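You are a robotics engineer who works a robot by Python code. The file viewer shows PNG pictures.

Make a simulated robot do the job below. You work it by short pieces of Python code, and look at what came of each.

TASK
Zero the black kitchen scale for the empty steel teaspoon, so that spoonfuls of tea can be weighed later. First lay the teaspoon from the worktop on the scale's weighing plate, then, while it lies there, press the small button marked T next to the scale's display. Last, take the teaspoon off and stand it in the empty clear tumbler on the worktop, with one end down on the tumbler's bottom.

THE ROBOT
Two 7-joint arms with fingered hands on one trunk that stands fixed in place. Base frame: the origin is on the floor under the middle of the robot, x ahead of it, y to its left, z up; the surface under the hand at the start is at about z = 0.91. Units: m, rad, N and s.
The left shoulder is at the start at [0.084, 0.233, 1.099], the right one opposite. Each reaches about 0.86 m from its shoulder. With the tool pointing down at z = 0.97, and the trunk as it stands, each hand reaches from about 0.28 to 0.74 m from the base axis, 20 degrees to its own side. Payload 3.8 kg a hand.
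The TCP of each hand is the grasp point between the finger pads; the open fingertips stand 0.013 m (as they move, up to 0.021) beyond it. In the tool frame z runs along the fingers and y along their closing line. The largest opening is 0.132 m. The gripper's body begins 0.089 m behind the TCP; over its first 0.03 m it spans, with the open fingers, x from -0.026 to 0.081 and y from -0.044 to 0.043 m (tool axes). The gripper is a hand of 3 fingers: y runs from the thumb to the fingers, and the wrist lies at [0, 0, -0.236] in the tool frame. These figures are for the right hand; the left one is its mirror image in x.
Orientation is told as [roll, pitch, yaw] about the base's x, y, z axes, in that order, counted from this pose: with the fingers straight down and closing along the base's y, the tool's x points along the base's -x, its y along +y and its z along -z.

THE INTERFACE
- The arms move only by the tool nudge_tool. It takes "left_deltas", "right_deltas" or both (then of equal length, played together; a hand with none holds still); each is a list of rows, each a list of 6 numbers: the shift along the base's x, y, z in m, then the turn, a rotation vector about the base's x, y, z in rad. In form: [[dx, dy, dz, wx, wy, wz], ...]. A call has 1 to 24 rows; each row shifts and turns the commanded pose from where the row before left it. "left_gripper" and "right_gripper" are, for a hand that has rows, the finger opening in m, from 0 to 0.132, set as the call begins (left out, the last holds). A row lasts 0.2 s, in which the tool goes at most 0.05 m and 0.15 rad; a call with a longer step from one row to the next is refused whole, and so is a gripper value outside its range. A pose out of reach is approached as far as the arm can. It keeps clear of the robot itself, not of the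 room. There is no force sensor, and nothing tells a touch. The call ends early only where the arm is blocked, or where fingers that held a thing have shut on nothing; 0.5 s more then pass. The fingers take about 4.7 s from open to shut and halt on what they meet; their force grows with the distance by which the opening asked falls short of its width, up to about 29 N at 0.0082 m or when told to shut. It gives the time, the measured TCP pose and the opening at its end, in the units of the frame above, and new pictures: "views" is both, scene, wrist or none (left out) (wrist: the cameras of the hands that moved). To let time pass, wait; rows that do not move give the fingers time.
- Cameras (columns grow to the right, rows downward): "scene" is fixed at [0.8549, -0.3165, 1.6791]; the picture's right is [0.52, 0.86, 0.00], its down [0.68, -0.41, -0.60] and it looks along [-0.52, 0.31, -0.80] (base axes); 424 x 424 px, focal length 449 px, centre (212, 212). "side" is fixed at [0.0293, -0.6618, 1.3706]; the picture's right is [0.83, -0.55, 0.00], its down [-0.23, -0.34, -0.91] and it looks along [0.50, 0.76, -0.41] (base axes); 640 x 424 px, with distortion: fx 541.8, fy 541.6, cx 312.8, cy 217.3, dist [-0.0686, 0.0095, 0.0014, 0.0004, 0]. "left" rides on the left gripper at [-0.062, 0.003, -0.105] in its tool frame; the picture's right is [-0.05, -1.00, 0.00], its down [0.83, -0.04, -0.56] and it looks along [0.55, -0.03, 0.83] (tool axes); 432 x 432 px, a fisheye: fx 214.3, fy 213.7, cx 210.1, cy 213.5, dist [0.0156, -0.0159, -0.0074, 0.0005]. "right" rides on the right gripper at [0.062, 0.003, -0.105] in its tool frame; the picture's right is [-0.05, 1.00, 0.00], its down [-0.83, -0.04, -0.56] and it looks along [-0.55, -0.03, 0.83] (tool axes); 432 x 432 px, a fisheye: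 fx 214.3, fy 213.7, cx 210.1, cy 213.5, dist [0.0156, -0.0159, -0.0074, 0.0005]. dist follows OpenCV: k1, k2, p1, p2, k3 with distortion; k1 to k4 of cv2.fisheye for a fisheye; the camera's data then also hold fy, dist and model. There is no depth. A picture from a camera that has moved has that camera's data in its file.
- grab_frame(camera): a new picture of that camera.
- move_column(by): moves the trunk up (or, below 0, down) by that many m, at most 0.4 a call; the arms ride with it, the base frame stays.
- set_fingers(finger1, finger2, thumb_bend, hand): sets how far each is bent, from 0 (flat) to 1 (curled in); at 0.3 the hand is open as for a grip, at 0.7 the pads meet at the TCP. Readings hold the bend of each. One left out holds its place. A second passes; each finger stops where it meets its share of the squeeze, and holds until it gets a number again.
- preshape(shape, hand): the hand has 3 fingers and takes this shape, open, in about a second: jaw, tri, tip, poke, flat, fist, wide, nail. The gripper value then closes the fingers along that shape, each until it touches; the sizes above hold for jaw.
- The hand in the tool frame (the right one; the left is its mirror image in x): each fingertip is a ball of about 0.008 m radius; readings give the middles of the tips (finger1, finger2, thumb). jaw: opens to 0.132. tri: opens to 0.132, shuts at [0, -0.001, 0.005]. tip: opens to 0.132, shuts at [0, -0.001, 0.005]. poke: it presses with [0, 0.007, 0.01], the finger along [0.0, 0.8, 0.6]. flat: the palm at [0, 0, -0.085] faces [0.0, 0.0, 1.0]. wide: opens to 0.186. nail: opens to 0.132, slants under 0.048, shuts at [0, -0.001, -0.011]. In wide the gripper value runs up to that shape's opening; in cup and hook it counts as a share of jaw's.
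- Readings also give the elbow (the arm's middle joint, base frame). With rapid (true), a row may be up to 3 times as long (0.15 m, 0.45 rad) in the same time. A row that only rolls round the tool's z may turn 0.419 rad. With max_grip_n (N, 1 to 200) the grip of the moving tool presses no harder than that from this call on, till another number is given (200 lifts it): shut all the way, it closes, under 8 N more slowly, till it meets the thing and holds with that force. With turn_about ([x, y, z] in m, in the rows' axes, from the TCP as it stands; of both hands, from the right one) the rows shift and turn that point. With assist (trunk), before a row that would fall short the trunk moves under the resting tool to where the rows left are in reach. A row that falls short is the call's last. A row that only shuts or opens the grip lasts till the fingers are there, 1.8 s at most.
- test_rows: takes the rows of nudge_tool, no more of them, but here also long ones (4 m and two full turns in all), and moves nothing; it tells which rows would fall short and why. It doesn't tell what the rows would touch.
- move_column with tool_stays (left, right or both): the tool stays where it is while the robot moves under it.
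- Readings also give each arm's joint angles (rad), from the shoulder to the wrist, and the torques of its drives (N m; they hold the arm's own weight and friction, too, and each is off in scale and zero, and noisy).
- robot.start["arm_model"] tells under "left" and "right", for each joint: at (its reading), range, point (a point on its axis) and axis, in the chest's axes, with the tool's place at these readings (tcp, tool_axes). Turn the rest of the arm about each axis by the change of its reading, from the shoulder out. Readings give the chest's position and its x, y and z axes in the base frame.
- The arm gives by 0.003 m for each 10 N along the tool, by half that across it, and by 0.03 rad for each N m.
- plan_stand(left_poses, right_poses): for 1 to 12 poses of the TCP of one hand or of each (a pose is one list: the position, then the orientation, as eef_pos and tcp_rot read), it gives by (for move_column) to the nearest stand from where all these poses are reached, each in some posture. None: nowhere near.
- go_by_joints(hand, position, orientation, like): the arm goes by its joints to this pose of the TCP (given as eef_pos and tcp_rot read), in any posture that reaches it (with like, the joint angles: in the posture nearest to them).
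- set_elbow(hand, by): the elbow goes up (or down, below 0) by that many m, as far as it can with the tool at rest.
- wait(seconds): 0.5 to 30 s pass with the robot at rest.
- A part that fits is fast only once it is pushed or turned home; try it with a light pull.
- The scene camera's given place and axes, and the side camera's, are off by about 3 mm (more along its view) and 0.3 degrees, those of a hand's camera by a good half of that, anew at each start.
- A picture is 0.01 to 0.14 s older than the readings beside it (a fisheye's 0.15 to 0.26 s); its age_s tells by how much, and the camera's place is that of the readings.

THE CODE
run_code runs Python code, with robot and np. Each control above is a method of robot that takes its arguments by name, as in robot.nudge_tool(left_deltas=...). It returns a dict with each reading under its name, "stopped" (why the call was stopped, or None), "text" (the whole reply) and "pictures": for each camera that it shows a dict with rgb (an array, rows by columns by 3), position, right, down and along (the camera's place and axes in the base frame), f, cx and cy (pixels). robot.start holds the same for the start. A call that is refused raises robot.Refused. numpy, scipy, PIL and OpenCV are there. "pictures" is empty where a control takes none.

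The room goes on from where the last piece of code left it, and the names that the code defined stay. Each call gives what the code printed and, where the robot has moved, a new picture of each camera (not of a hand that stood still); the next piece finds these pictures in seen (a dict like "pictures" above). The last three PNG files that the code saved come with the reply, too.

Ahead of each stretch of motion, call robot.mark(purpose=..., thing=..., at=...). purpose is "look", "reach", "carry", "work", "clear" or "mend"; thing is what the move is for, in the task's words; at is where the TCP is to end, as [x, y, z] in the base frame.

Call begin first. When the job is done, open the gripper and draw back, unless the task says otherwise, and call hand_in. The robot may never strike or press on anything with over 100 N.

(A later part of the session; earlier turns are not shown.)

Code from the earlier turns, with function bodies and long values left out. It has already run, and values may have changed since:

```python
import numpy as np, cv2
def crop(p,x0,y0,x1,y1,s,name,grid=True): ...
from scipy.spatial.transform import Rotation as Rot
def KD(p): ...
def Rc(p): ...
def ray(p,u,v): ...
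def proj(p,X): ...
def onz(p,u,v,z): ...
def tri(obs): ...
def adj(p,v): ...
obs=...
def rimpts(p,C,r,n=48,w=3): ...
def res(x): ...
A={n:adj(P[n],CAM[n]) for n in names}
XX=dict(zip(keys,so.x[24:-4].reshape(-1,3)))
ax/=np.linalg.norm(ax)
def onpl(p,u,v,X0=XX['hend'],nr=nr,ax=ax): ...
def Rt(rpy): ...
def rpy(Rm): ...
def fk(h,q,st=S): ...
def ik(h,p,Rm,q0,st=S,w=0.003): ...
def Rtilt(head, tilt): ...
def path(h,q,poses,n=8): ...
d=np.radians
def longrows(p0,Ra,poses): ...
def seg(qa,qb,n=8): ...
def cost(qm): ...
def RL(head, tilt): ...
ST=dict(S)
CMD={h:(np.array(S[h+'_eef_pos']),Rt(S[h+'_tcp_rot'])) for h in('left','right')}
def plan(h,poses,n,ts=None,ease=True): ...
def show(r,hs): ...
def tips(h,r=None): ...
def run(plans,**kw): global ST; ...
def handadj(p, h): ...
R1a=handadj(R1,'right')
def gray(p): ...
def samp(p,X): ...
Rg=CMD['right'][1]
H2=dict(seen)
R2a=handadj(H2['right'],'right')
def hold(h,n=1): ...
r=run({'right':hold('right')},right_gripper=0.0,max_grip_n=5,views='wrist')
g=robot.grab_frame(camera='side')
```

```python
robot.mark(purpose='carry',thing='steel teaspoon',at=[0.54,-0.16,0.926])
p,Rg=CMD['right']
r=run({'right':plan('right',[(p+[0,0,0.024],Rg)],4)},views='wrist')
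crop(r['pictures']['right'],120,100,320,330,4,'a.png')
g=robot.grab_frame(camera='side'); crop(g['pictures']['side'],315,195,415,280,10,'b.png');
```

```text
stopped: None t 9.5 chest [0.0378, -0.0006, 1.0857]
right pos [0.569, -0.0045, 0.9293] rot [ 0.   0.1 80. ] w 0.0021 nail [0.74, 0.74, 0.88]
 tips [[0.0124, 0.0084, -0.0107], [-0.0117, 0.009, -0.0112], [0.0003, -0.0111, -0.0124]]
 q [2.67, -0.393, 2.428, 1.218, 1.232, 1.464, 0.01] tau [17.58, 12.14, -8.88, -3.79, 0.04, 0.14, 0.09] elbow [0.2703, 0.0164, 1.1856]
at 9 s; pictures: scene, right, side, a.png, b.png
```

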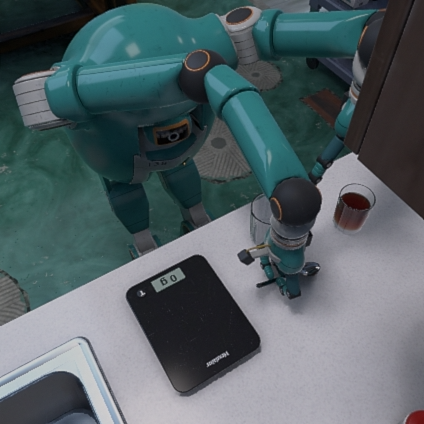

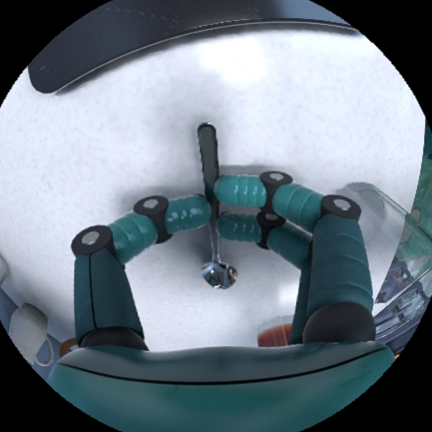

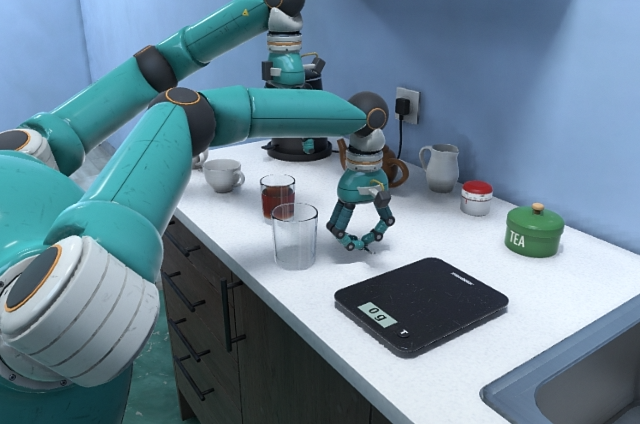

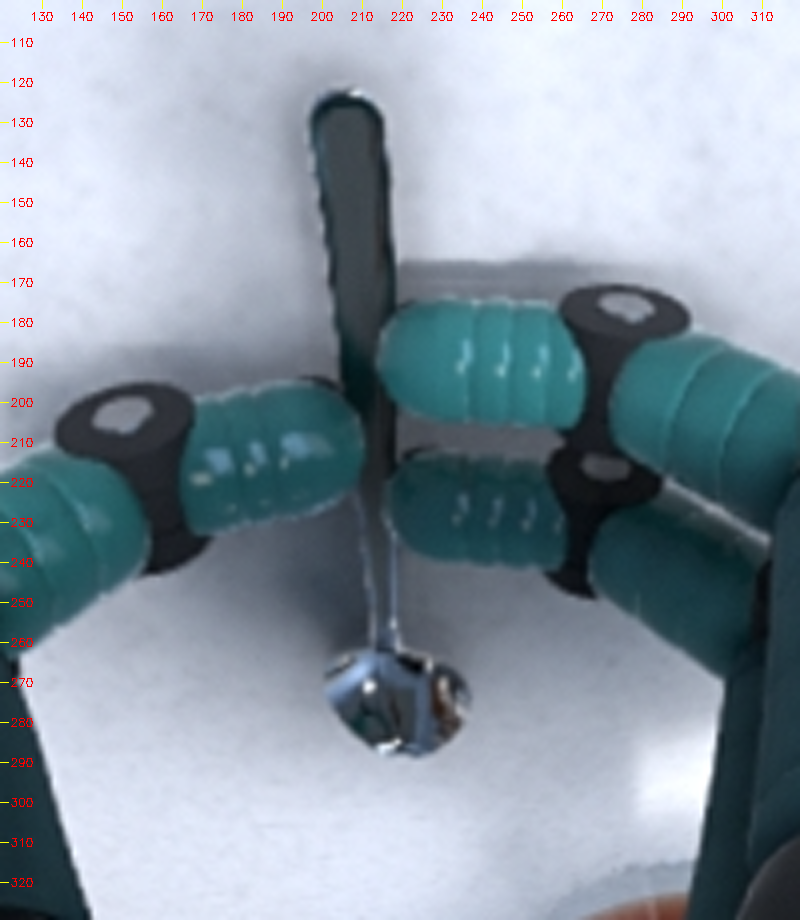

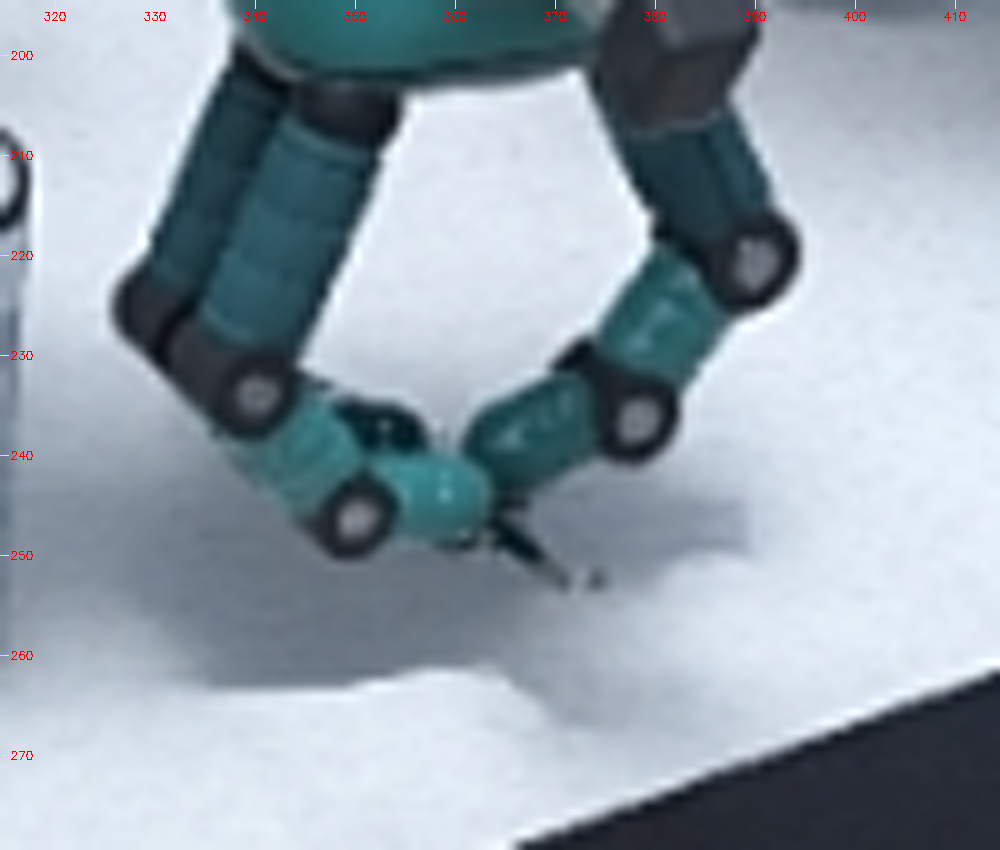

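```python
H3=dict(seen); R3a=handadj(H3['right'],'right')
crop(H3['scene'],245,245,335,305,10,'a.png')
def along_s(cam,u,v,s):
    o,dd=ray(cam,u,v); t=(s-(o-XX['hend'])@ax)/(dd@ax); return o+t*dd
print('tip',along_s(R2a,218,307.5,0.136),along_s(R3a,221,288,0.137))
print('neck',along_s(R2a,217,274,0.089),along_s(R3a,215.5,261,0.090))
print('end',tri([(R3a,206,121.5),(A['side'],373.5,253.5)]))
```

```text
tip [0.584  0.09   0.9173] [0.5813 0.0915 0.9179]
neck [0.5754 0.0438 0.92  ] [0.5765 0.0446 0.9284]
end (array([ 0.5606, -0.0496,  0.9363]), array([0.0002, 0.0002]))
at 9 s; pictures: a.png
```

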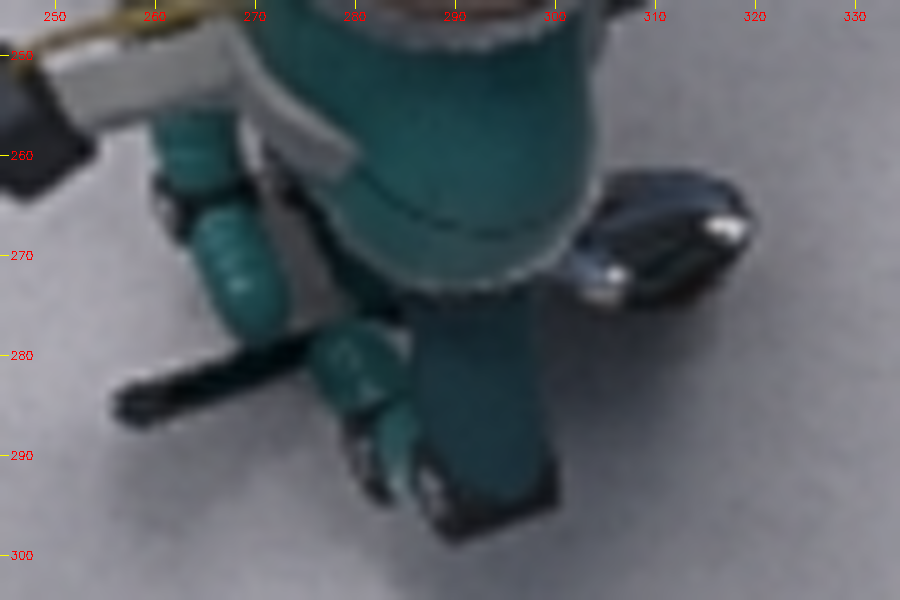

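```python
p,Rg=CMD['right']
r=run({'right':plan('right',[(p+[-0.001,-0.008,0.03],Rg)],5)},views='wrist')
crop(r['pictures']['right'],120,100,320,330,4,'a.png')
g=robot.grab_frame(camera='side'); crop(g['pictures']['side'],315,185,415,270,10,'b.png');
```

```text
stopped: None t 10.9 chest [0.0366, -0.0003, 1.0868]
right pos [0.5668, -0.0126, 0.9605] rot [ 0.1  0.1 80. ] w 0.0017 nail [0.74, 0.75, 0.88]
 tips [[0.0124, 0.0084, -0.0107], [-0.0117, 0.009, -0.0112], [0.0003, -0.0111, -0.0124]]
 q [2.679, -0.394, 2.346, 1.223, 1.262, 1.548, -0.016] tau [17.38, 12.03, -8.96, -2.99, 0.05, 0.04, 0.13] elbow [0.2725, 0.0193, 1.1914]
at 11 s; pictures: scene, right, side, a.png, b.png
```

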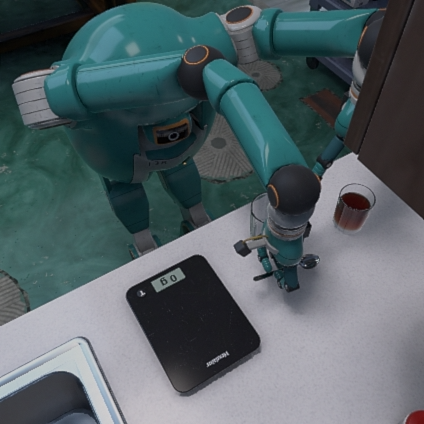

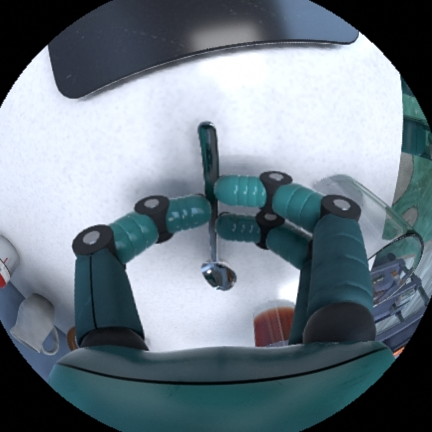

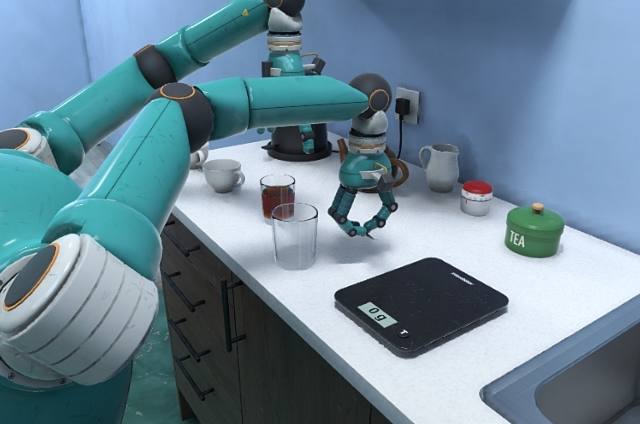

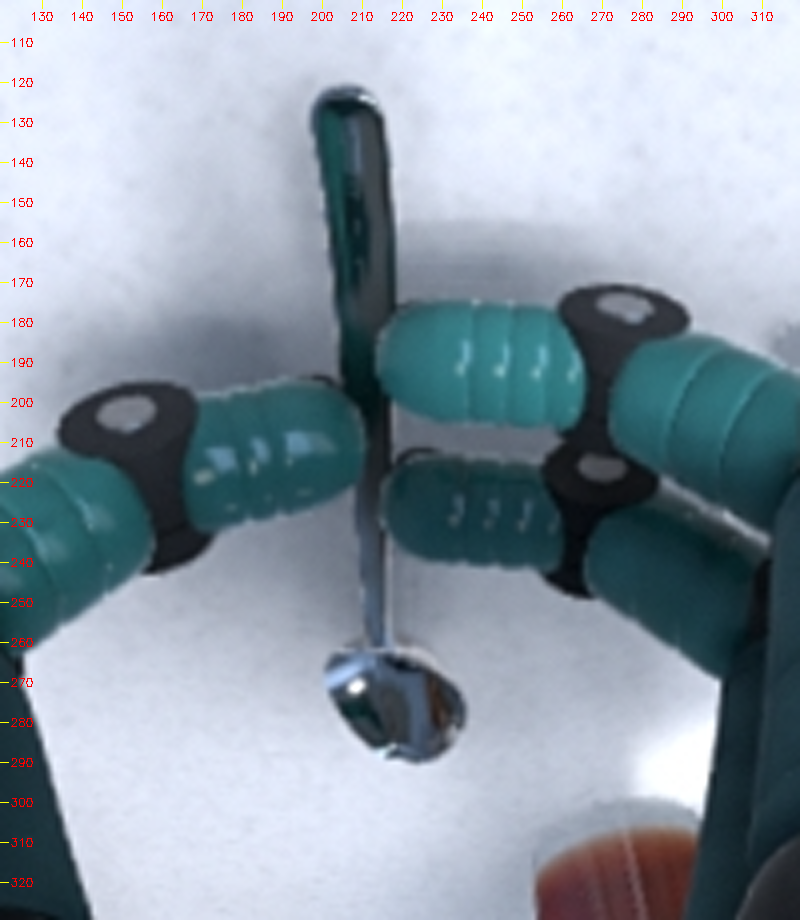

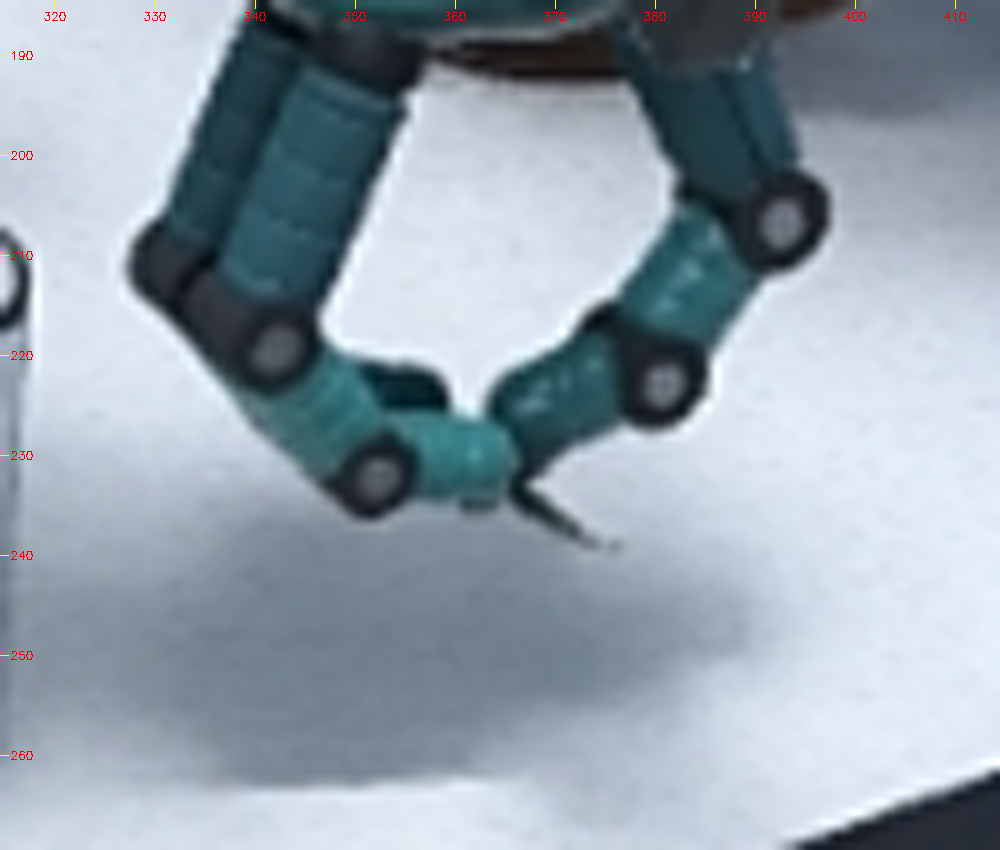

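```python
for uv in [(128,302),(173,384),(208,262),(257,335),(190,389),(252,351),(140,282)]: print(onz(A['scene'],*uv,0.9266))
Rp=Rt([0,d(-9),0])
pl_=plan('right',[([0.553,-0.095,0.972],Rt([0,d(-5),d(38)])),([0.541,-0.165,0.945],Rp)],20)
print(pl_[1][::2],np.linalg.norm(pl_[0][:,3:],axis=1).max())
t=robot.test_rows(right_deltas=pl_[0].tolist()+[[0,0,-0.018,0,0,0]])['text']; print(t)
if t.startswith('every'):
    r=run({'right':pl_},views='wrist')
    crop(r['pictures']['right'],120,100,320,330,4,'a.png')
    g=robot.grab_frame(camera='side'); crop(g['pictures']['side'],355,225,485,325,8,'b.png');
```

```text
[ 0.4654 -0.2625  0.9266]
[ 0.6362 -0.2609  0.9266]
[ 0.4685 -0.0944  0.9266]
[ 0.6387 -0.0966  0.9266]
[ 0.6574 -0.241   0.9266]
[ 0.6576 -0.12    0.9266]
[ 0.4397 -0.226   0.9266]
[[ 0.5675 -0.0138  0.96  ]
 [ 0.5662 -0.021   0.962 ]
 [ 0.5639 -0.0338  0.9654]
 [ 0.5608 -0.0508  0.9694]
 [ 0.5573 -0.0705  0.9723]
 [ 0.5537 -0.0913  0.9724]
 [ 0.5501 -0.1117  0.9685]
 [ 0.5469 -0.1304  0.9618]
 [ 0.5442 -0.1464  0.9545]
 [ 0.5421 -0.1583  0.9485]
 [ 0.541  -0.165   0.945 ]] 0.09659929008562455
every row is in reach
right fingertips at the last pose, as now bent (base frame): [[0.528, -0.156, 0.935], [0.552, -0.156, 0.939], [0.54, -0.175, 0.938]]
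stopped: None t 15.2 chest [0.0387, -0.0001, 1.0849]
right pos [0.5417, -0.1646, 0.9443] rot [-0.3 -8.9  0. ] w 0.0012 nail [0.74, 0.75, 0.88]
 tips [[0.0121, 0.0085, -0.0105], [-0.0117, 0.009, -0.0112], [0.0003, -0.0111, -0.0124]]
 q [2.688, -0.405, 2.244, 1.787, 1.41, 1.372, 0.806] tau [15.41, 9.31, -9.41, -2.86, 0.17, -0.15, 0.1] elbow [0.2654, 0.0164, 1.1911]
at 15 s; pictures: scene, right, side, a.png, b.png
```

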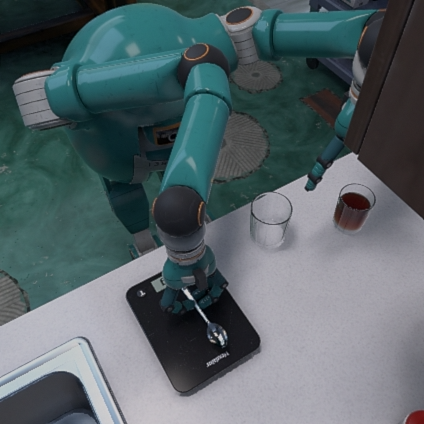

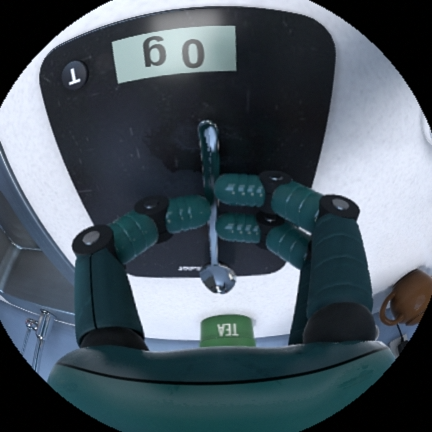

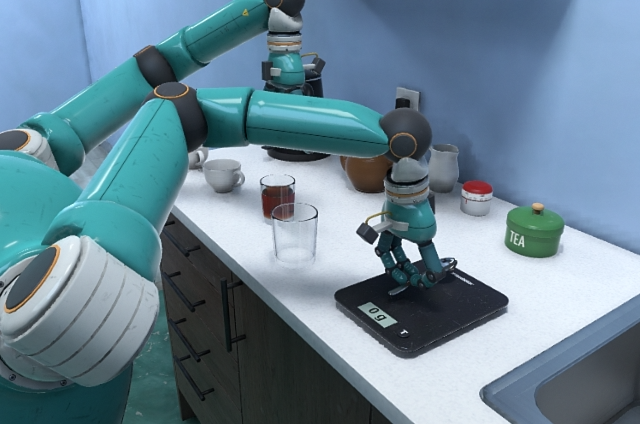

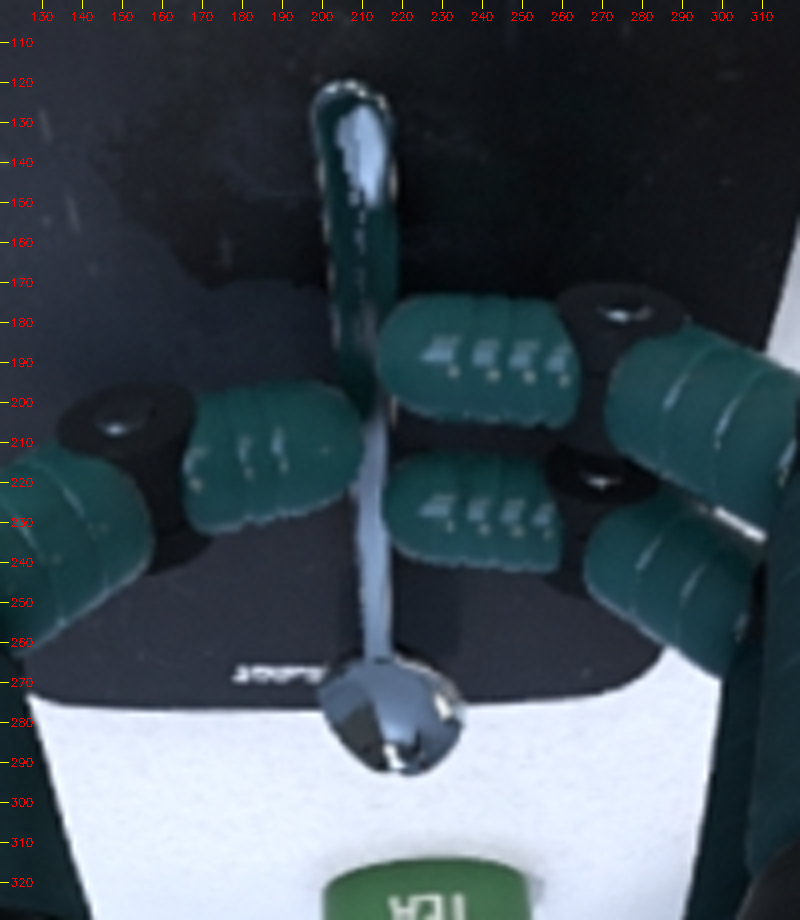

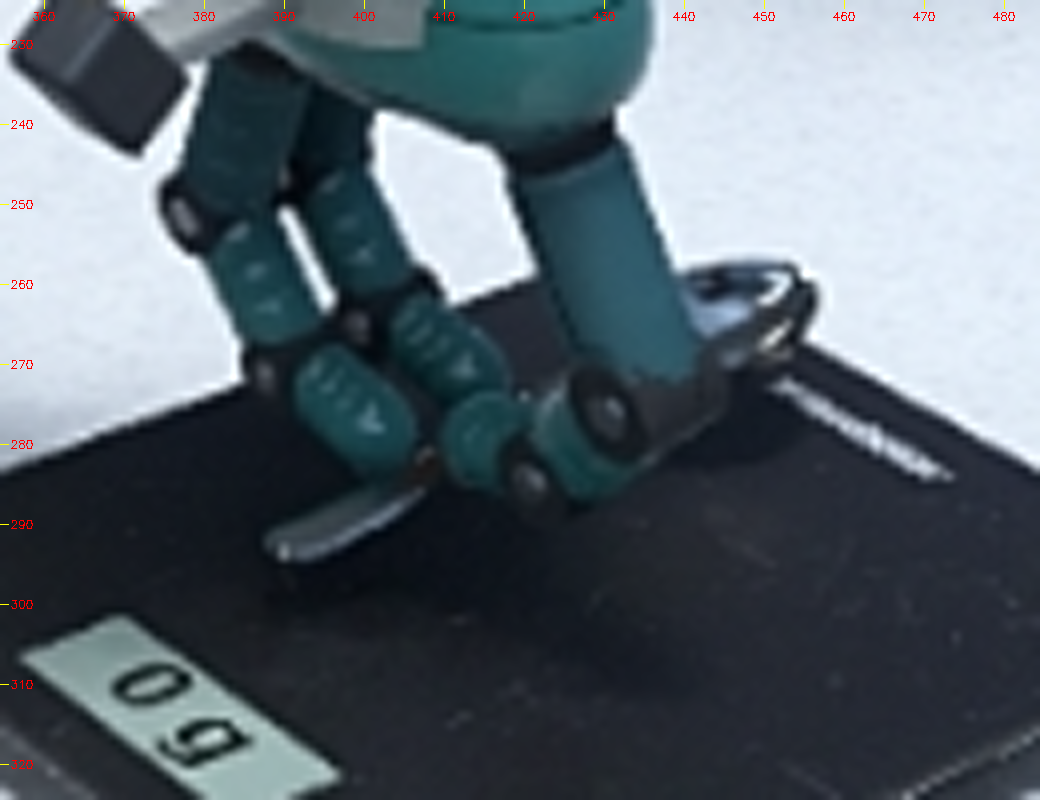

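```python
H4=dict(seen); R4a=handadj(H4['right'],'right')
crop(H4['right'],40,15,260,110,5,'a.png')
print('end',tri([(R4a,207.5,119.5),(A['side'],388.5,293.3)]))
print('tip',tri([(R4a,219,292.5),(A['side'],455.5,259)]))
```

```text
end (array([ 0.495 , -0.1638,  0.9415]), array([0., 0.]))
tip (array([ 0.6353, -0.1619,  0.9551]), array([0.0001, 0.0001]))
at 15 s; pictures: a.png
```

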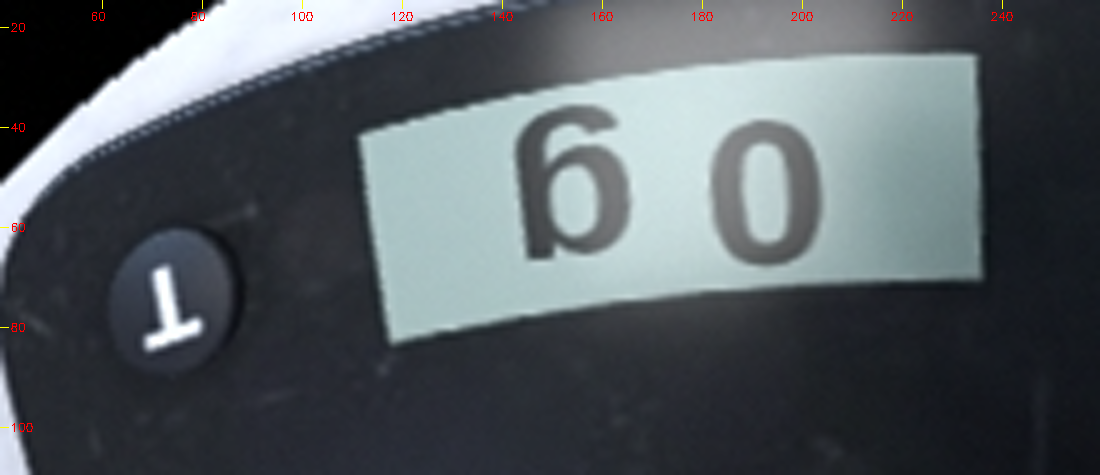

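```python
for k,uv in dict(disp1=(111,41.5),disp2=(117.5,83.3),disp3=(235,25.3),disp4=(236.2,70.3)).items():
    print(k,tri([(R4a,*uv)]+[(A[c],u,v) for c,u,v in obs[k]]),onz(R4a,*uv,0.9266))
print('T',tri([(R4a,73.7,77.3)]+[(A[c],u,v) for c,u,v in obs['T']]))
for uv in [(76,60.3),(72,89.5),(61,77),(87,73),(74,75)]: print(onz(R4a,*uv,0.9294))
r=run({'right':plan('right',[([0.541,-0.165,0.931],Rt([0,d(-6),0]))],5)},views='wrist')
g=robot.grab_frame(camera='side'); crop(g['pictures']['side'],355,225,485,335,8,'b.png');
```

```text
disp1 (array([ 0.4493, -0.2093,  0.9265]), array([0.0003, 0.0002, 0.0007, 0.0005])) [ 0.449  -0.2094  0.9266]
disp2 (array([ 0.4739, -0.2089,  0.927 ]), array([0.0007, 0.0005, 0.0004, 0.0004])) [ 0.4733 -0.2094  0.9266]
disp3 (array([ 0.4495, -0.1485,  0.9267]), array([0.0004, 0.0003, 0.0006, 0.0003])) [ 0.4493 -0.1487  0.9266]
disp4 (array([ 0.474 , -0.1482,  0.927 ]), array([0.0009, 0.0005, 0.0005, 0.0006])) [ 0.4734 -0.1488  0.9266]
T (array([ 0.4627, -0.2335,  0.9294]), array([0.0002, 0.0003, 0.0002, 0.0002]))
[ 0.4531 -0.2301  0.9294]
[ 0.4691 -0.2365  0.9294]
[ 0.4593 -0.2422  0.9294]
[ 0.4627 -0.2246  0.9294]
[ 0.4612 -0.2331  0.9294]
stopped: None t 16.5 chest [0.0387, -0.0003, 1.0849]
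right pos [0.5415, -0.1651, 0.9298] rot [-0.2 -6.2  0.1] w 0.0012 nail [0.74, 0.75, 0.88]
 tips [[0.0121, 0.0085, -0.0105], [-0.0117, 0.009, -0.0112], [0.0003, -0.0111, -0.0124]]
 q [2.649, -0.386, 2.248, 1.738, 1.389, 1.386, 0.831] tau [15.98, 9.78, -9.91, -2.9, 0.18, -0.14, 0.04] elbow [0.2733, 0.0118, 1.1879]
at 17 s; pictures: scene, right, side, b.png
```

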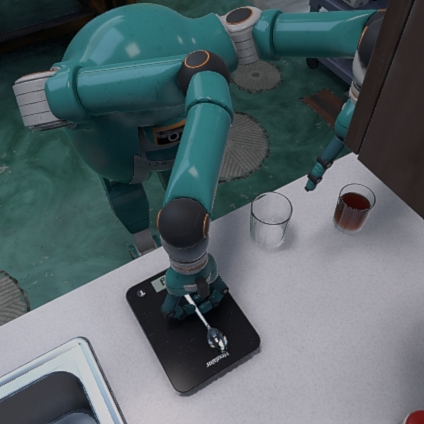

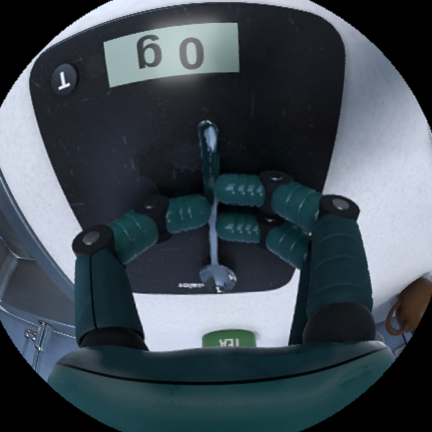

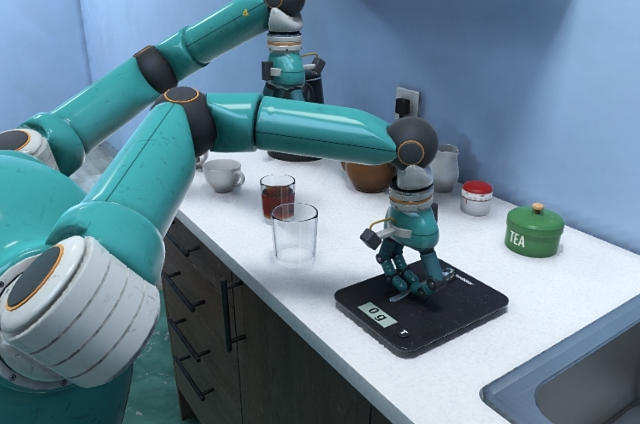

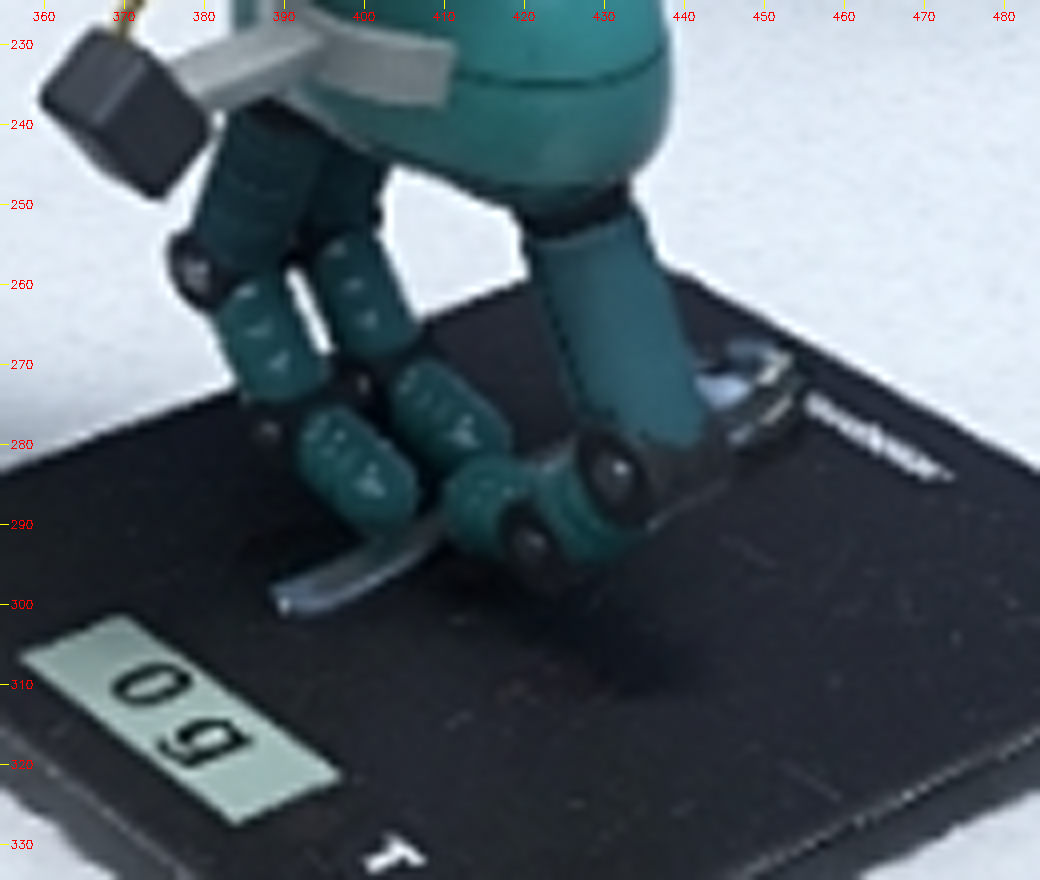

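```python
robot.mark(purpose='clear',thing='steel teaspoon',at=[0.541,-0.165,0.931])
r=run({'right':hold('right')},right_gripper=0.022)
robot.mark(purpose='reach',thing='button marked T',at=[0.4615,-0.2335,0.968])
pl_=plan('right',[([0.532,-0.171,0.958],Rt([0,d(-5),0])),([0.495,-0.203,0.973],Rt([0,d(-2),0])),([0.4615,-0.2335,0.968],Rt([0,0,0]))],12)
print(pl_[1])
t=robot.test_rows(right_deltas=pl_[0].tolist()+[[0,0,-0.03,0,0,0]])['text']; print(t)
if t.startswith('every') and r['right_gripper_width']>0.017:
    r=run({'right':pl_})
```

```text
stopped: None t 17.9 chest [0.0387, -0.0002, 1.0849]
right pos [0.542, -0.1634, 0.9294] rot [-0.1 -5.8  0.1] w 0.0209 nail [0.69, 0.69, 0.52]
 tips [[0.0125, 0.0185, -0.0088], [-0.0124, 0.0194, -0.0106], [-0.0003, -0.0204, -0.0126]]
 q [2.648, -0.382, 2.25, 1.737, 1.388, 1.391, 0.833] tau [16.36, 9.31, -9.17, -3.32, 0.11, 0.02, 0.1] elbow [0.2758, 0.0117, 1.1899]
[[ 0.541  -0.165   0.931 ]
 [ 0.5399 -0.1656  0.9357]
 [ 0.5379 -0.1668  0.9437]
 [ 0.5345 -0.1691  0.9533]
 [ 0.5287 -0.1737  0.9623]
 [ 0.5199 -0.181   0.9686]
 [ 0.5091 -0.1904  0.972 ]
 [ 0.4976 -0.2006  0.973 ]
 [ 0.487  -0.2102  0.9725]
 [ 0.4778 -0.2186  0.9713]
 [ 0.4703 -0.2255  0.9699]
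 [ 0.4647 -0.2306  0.9687]
 [ 0.4615 -0.2335  0.968 ]]
every row is in reach
right fingertips at the last pose, as now bent (base frame): [[0.45, -0.214, 0.947], [0.474, -0.214, 0.948], [0.462, -0.253, 0.949]]
stopped: None t 20.7 chest [0.0387, 0.0004, 1.0865]
right pos [0.4625, -0.2326, 0.9656] rot [ 0.1 -0.2  0.1] w 0.0209 nail [0.69, 0.69, 0.52]
 tips [[0.0125, 0.0185, -0.0088], [-0.0124, 0.0194, -0.0106], [-0.0003, -0.0204, -0.0126]]
 q [2.728, -0.311, 2.19, 1.963, 1.225, 1.47, 0.583] tau [15.12, 7.35, -8.84, -2.99, 0.11, 0.04, 0.09] elbow [0.2737, -0.0009, 1.2263]
at 21 s; pictures: scene, right, side
```

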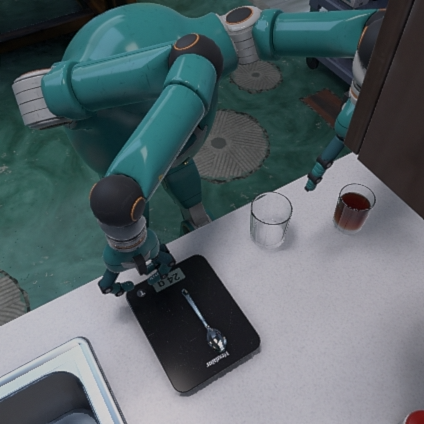

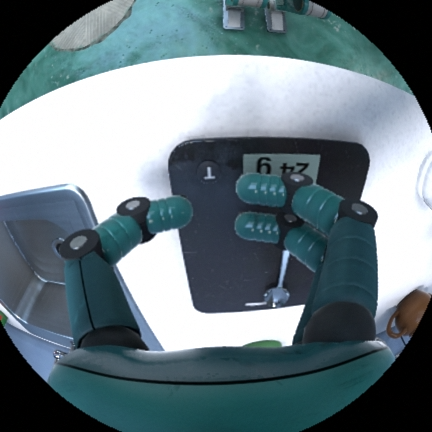

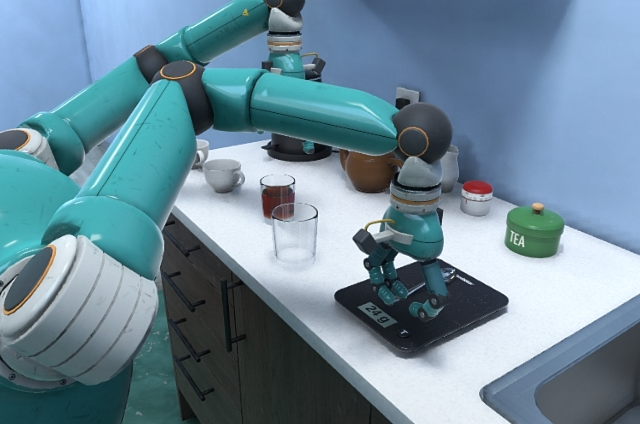

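```python
H5=dict(seen)
r=robot.preshape(shape='poke',hand='right'); ST={**ST,**r}; show(ST,['right']); print(tips('right'))
g=robot.grab_frame(camera='side'); crop(g['pictures']['side'],345,245,475,355,8,'b.png');
```

```text
stopped: None t 22.3 chest [0.0387, 0.0004, 1.0865]
right pos [0.4627, -0.2321, 0.9657] rot [ 0.1 -0.2  0.1] w 0.0 poke [0.73, 0.73, 1.0]
 tips [[0.0115, 0.0167, -0.0186], [-0.012, 0.0161, -0.0189], [-0.0003, 0.0264, -0.0155]]
 q [2.728, -0.311, 2.19, 1.963, 1.225, 1.471, 0.583] tau [15.14, 8.77, -8.98, -3.26, 0.08, 0.2, 0.12] elbow [0.2773, 0.001, 1.222]
[[ 0.4511 -0.2155  0.9843]
 [ 0.4746 -0.216   0.9847]
 [ 0.4629 -0.2057  0.9813]]
at 22 s; pictures: scene, right, side, b.png
```

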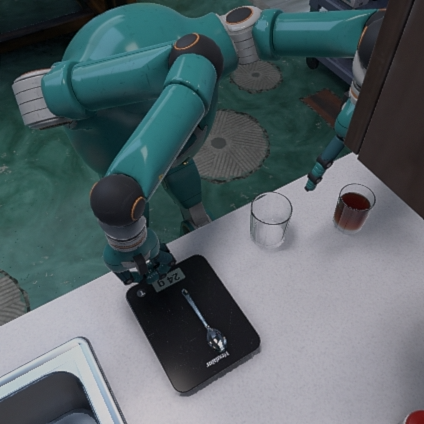

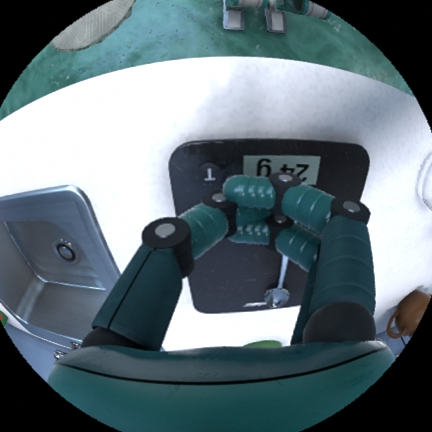

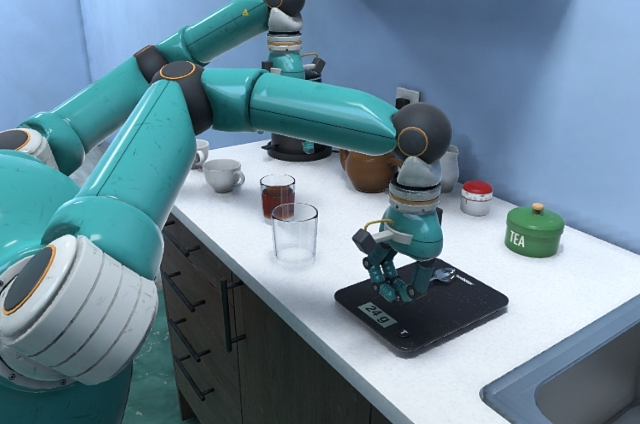

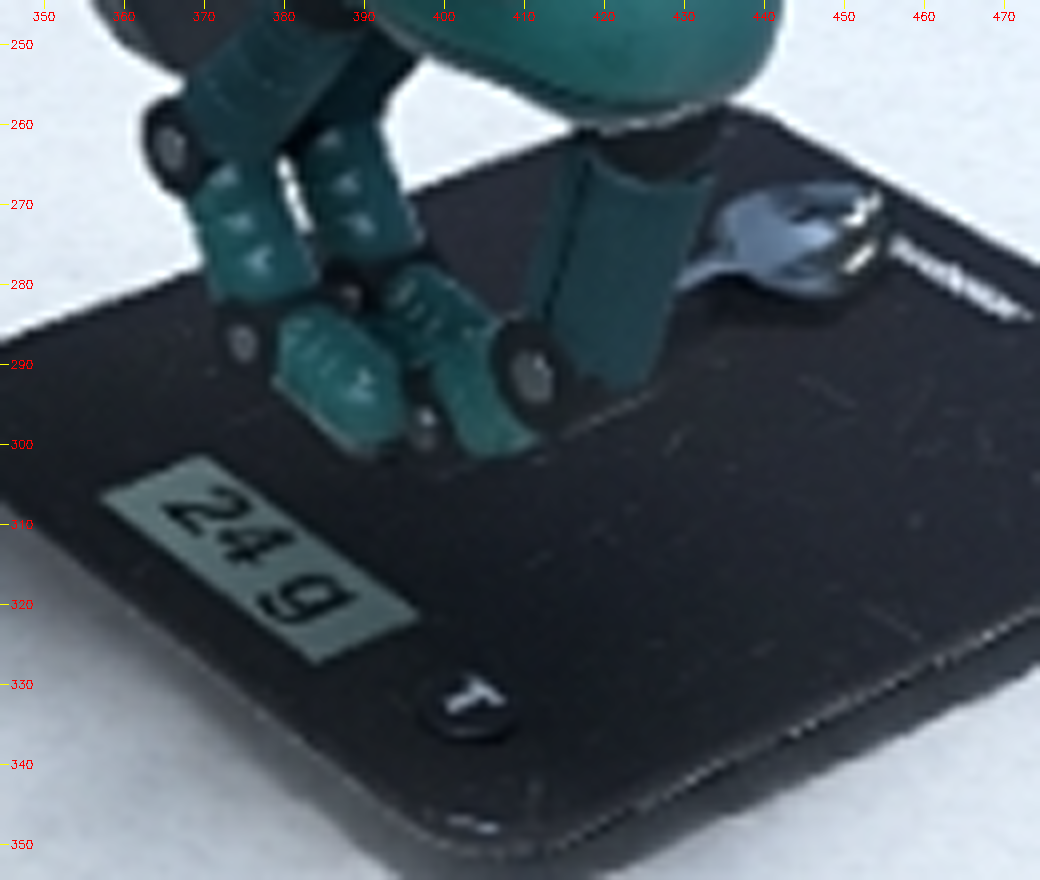

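```python
print(r['text'])
g=robot.grab_frame(camera='right'); print(g['text']); crop(g['pictures']['right'],120,140,370,310,4,'a.png');
```

```text
time_s: 22.3
left_eef_pos: [0.5156, 0.1556, 1.1001]
left_tcp_rot: [-0.001, 0.001, -0.001]
left_gripper_width: 0.1319
left_shape: jaw
left_bend: [0.3, 0.3, 0.3]
left_fingertips: [[-0.0116, 0.0741, 0.005], [0.0117, 0.0735, 0.0049], [0.0001, -0.0749, 0.0032]]
left_joint angles: [2.185, 1.021, -1.033, 1.471, -1.297, 2.011, -0.527]
left_joint torques: [14.39, 2.73, 6.29, -0.02, 0.14, -0.03, 0.07]
left_elbow: [0.3563, 0.3698, 1.2036]
right_eef_pos: [0.4627, -0.2321, 0.9657]
right_tcp_rot: [0.002, -0.003, 0.002]
right_gripper_width: 0.0
right_shape: poke
right_bend: [0.73, 0.73, 1.0]
right_fingertips: [[0.0115, 0.0167, -0.0186], [-0.012, 0.0161, -0.0189], [-0.0003, 0.0264, -0.0155]]
right_joint angles: [2.728, -0.311, 2.19, 1.963, 1.225, 1.471, 0.583]
right_joint torques: [15.14, 8.77, -8.98, -3.26, 0.08, 0.2, 0.12]
right_elbow: [0.2773, 0.001, 1.222]
trunk travel left (down, up): [-0.387, 0.095]
chest position: [0.0387, 0.0004, 1.0865]
chest axes: [[0.9028, 0.0, -0.4301], [0.0, 1.0, 0.0], [0.4301, 0.0, 0.9028]]
taken
at 22 s; pictures: a.png
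```

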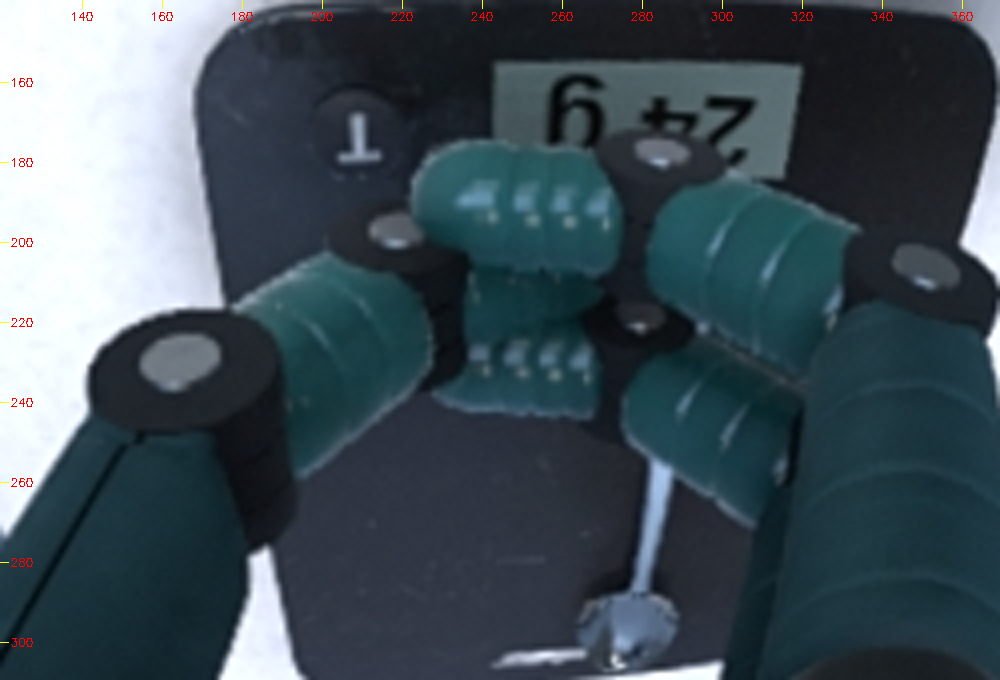

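```python
r=robot.wait(seconds=1.0); ST={**ST,**r}; show(ST,['right'])
```

```text
stopped: None t 23.3 chest [0.0387, 0.0004, 1.0865]
right pos [0.4627, -0.2321, 0.9657] rot [ 0.1 -0.2  0.1] w 0.0 poke [0.73, 0.73, 1.0]
 tips [[0.0128, 0.0161, -0.0211], [-0.0121, 0.0161, -0.0211], [0.0, 0.026, -0.0184]]
 q [2.728, -0.311, 2.19, 1.963, 1.225, 1.471, 0.583] tau [14.97, 8.22, -8.71, -3.25, 0.07, 0.05, 0.11] elbow [0.2773, 0.001, 1.222]
at 23 s; pictures: scene, side
```

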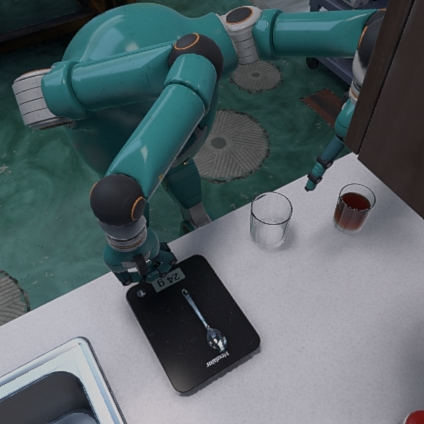

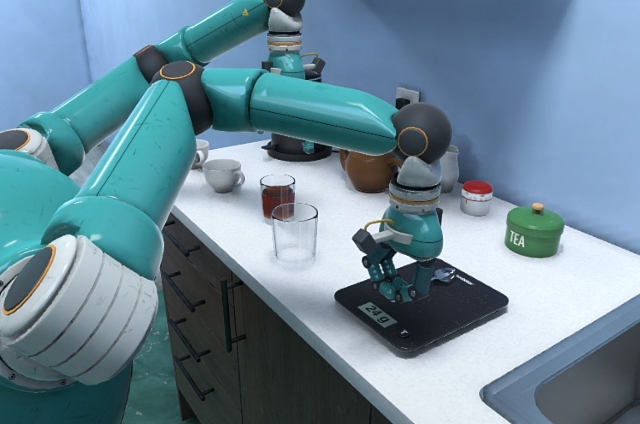

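```python
robot.mark(purpose='mend',thing='button marked T',at=[0.4615,-0.2335,0.968])
r=robot.set_fingers(finger1=0.3,finger2=0.3,thumb_bend=0.55,hand='right'); ST={**ST,**r}; show(ST,['right']); print(tips('right'))
```

```text
stopped: None t 24.6 chest [0.0387, 0.0004, 1.0865]
right pos [0.4627, -0.2321, 0.9656] rot [ 0.1 -0.2  0.1] w 0.0 fingers [0.74, 0.74, 0.99]
 tips [[0.0119, 0.0142, -0.0218], [-0.0127, 0.0135, -0.0208], [0.0003, 0.0241, -0.021]]
 q [2.728, -0.311, 2.19, 1.963, 1.225, 1.471, 0.583] tau [14.54, 8.11, -9.07, -3.24, 0.03, 0.14, 0.14] elbow [0.2773, 0.001, 1.222]
[[ 0.4507 -0.218   0.9874]
 [ 0.4753 -0.2186  0.9865]
 [ 0.4623 -0.208   0.9866]]
at 25 s; pictures: scene, side
```

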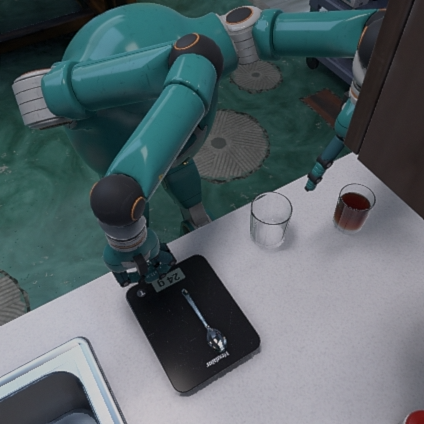

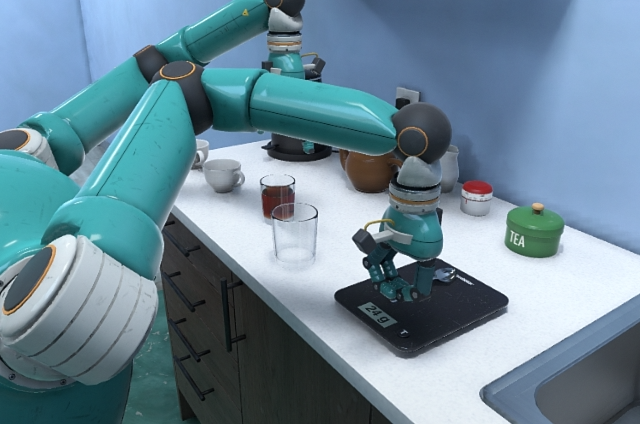

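```python
r=run({'right':hold('right')},right_gripper=0.132,max_grip_n=200,views='wrist'); print(tips('right'))
```

```text
stopped: None t 25.3 chest [0.0387, 0.0004, 1.0865]
right pos [0.4627, -0.2321, 0.9656] rot [ 0.1 -0.2  0.1] w 0.0 poke [0.73, 0.73, 1.0]
 tips [[0.0116, 0.017, -0.0213], [-0.0123, 0.0164, -0.0208], [0.0001, 0.0269, -0.0185]]
 q [2.728, -0.311, 2.19, 1.963, 1.225, 1.471, 0.583] tau [15.04, 8.02, -8.55, -3.48, 0.08, 0.07, 0.11] elbow [0.2773, 0.001, 1.222]
[[ 0.451  -0.2152  0.9869]
 [ 0.4749 -0.2157  0.9865]
 [ 0.4625 -0.2052  0.9842]]
at 25 s; pictures: scene, side
```

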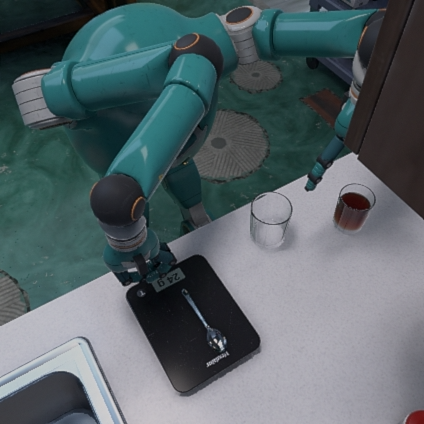

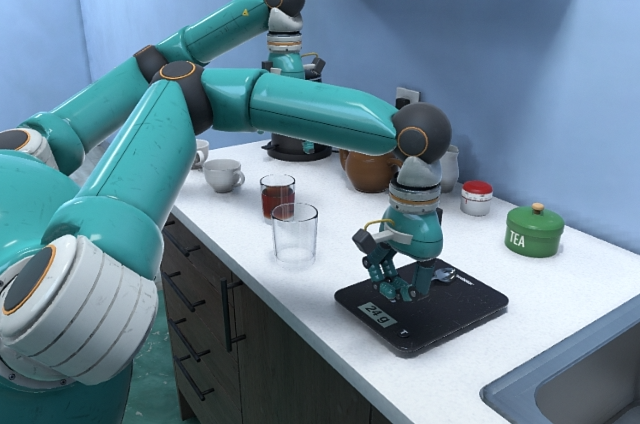

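```python
r=robot.preshape(shape='jaw',hand='right'); ST={**ST,**r}; show(ST,['right']); print(tips('right'))
```

```text
stopped: None t 26.2 chest [0.0387, 0.0004, 1.0865]
right pos [0.4627, -0.2321, 0.9656] rot [ 0.1 -0.2  0.1] w 0.1317 jaw [0.3, 0.3, 0.24]
 tips [[0.0124, 0.0729, 0.0057], [-0.0122, 0.0743, 0.0049], [-0.0003, -0.0733, 0.0062]]
 q [2.728, -0.311, 2.19, 1.963, 1.225, 1.471, 0.583] tau [14.86, 8.29, -9.09, -2.99, 0.1, 0.09, 0.13] elbow [0.2773, 0.001, 1.222]
[[ 0.4502 -0.1592  0.96  ]
 [ 0.4748 -0.1578  0.9609]
 [ 0.4632 -0.3054  0.9593]]
at 26 s; pictures: scene, right, side
```

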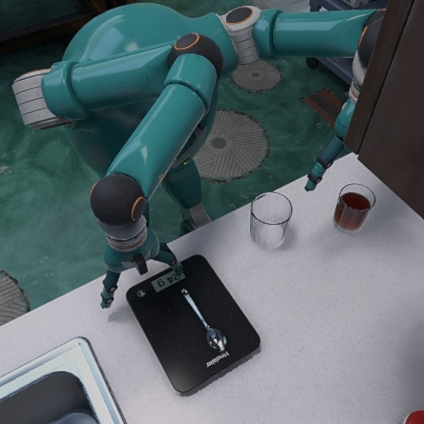

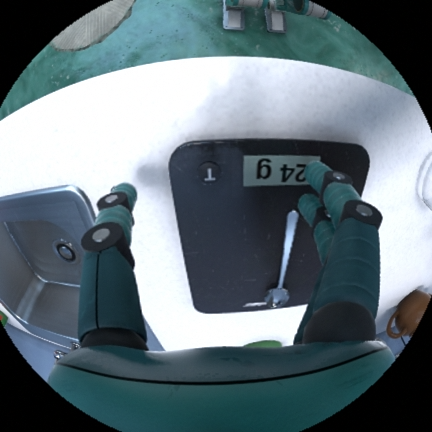

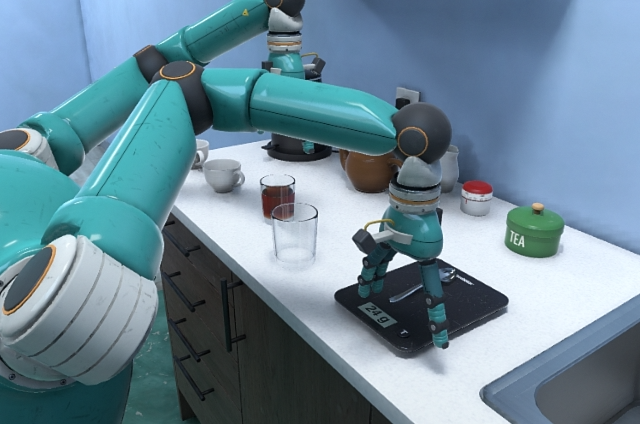

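```python
H6=dict(seen)
Tb=np.array([0.4613,-0.2333,0.9294])
Rq=Rt([d(10),0,0])
tgt=Tb+[0,0.002,0.020]-Rq@np.array([0,-0.044,0.012]); print(tgt)
robot.mark(purpose='reach',thing='button marked T',at=list(tgt))
pl_=plan('right',[(tgt,Rq)],10)
t=robot.test_rows(right_deltas=pl_[0].tolist()+[[0,0,-0.018,0,0,0]])['text']; print(t)
if t.startswith('every'):
    r=run({'right':pl_},right_gripper=0.07,views='wrist'); print(tips('right'))
    crop(r['pictures']['right'],100,130,340,290,4,'a.png')
    g=robot.grab_frame(camera='side'); crop(g['pictures']['side'],345,255,455,355,9,'b.png');
```

```text
[ 0.4613 -0.1901  0.9689]
every row is in reach
right fingertips at the last pose, as now bent (base frame): [[0.451, -0.115, 0.957], [0.475, -0.116, 0.958], [0.462, -0.26, 0.931]]
stopped: None t 28.7 chest [0.0388, 0.0003, 1.0865]
right pos [0.4624, -0.1883, 0.967] rot [10.   0.1  0. ] w 0.0699 jaw [0.49, 0.49, 0.49]
 tips [[0.012, 0.0431, 0.0053], [-0.0112, 0.0428, 0.0046], [0.0, -0.0439, 0.0036]]
 q [2.763, -0.293, 2.246, 1.963, 1.302, 1.574, 0.595] tau [15.21, 7.6, -9.06, -3.56, 0.06, 0.36, 0.19] elbow [0.2705, 0.0001, 1.231]
[[ 0.4504 -0.1449  0.9693]
 [ 0.4736 -0.1454  0.9699]
 [ 0.4624 -0.2309  0.9558]]
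at 29 s; pictures: scene, right, side, a.png, b.png
```

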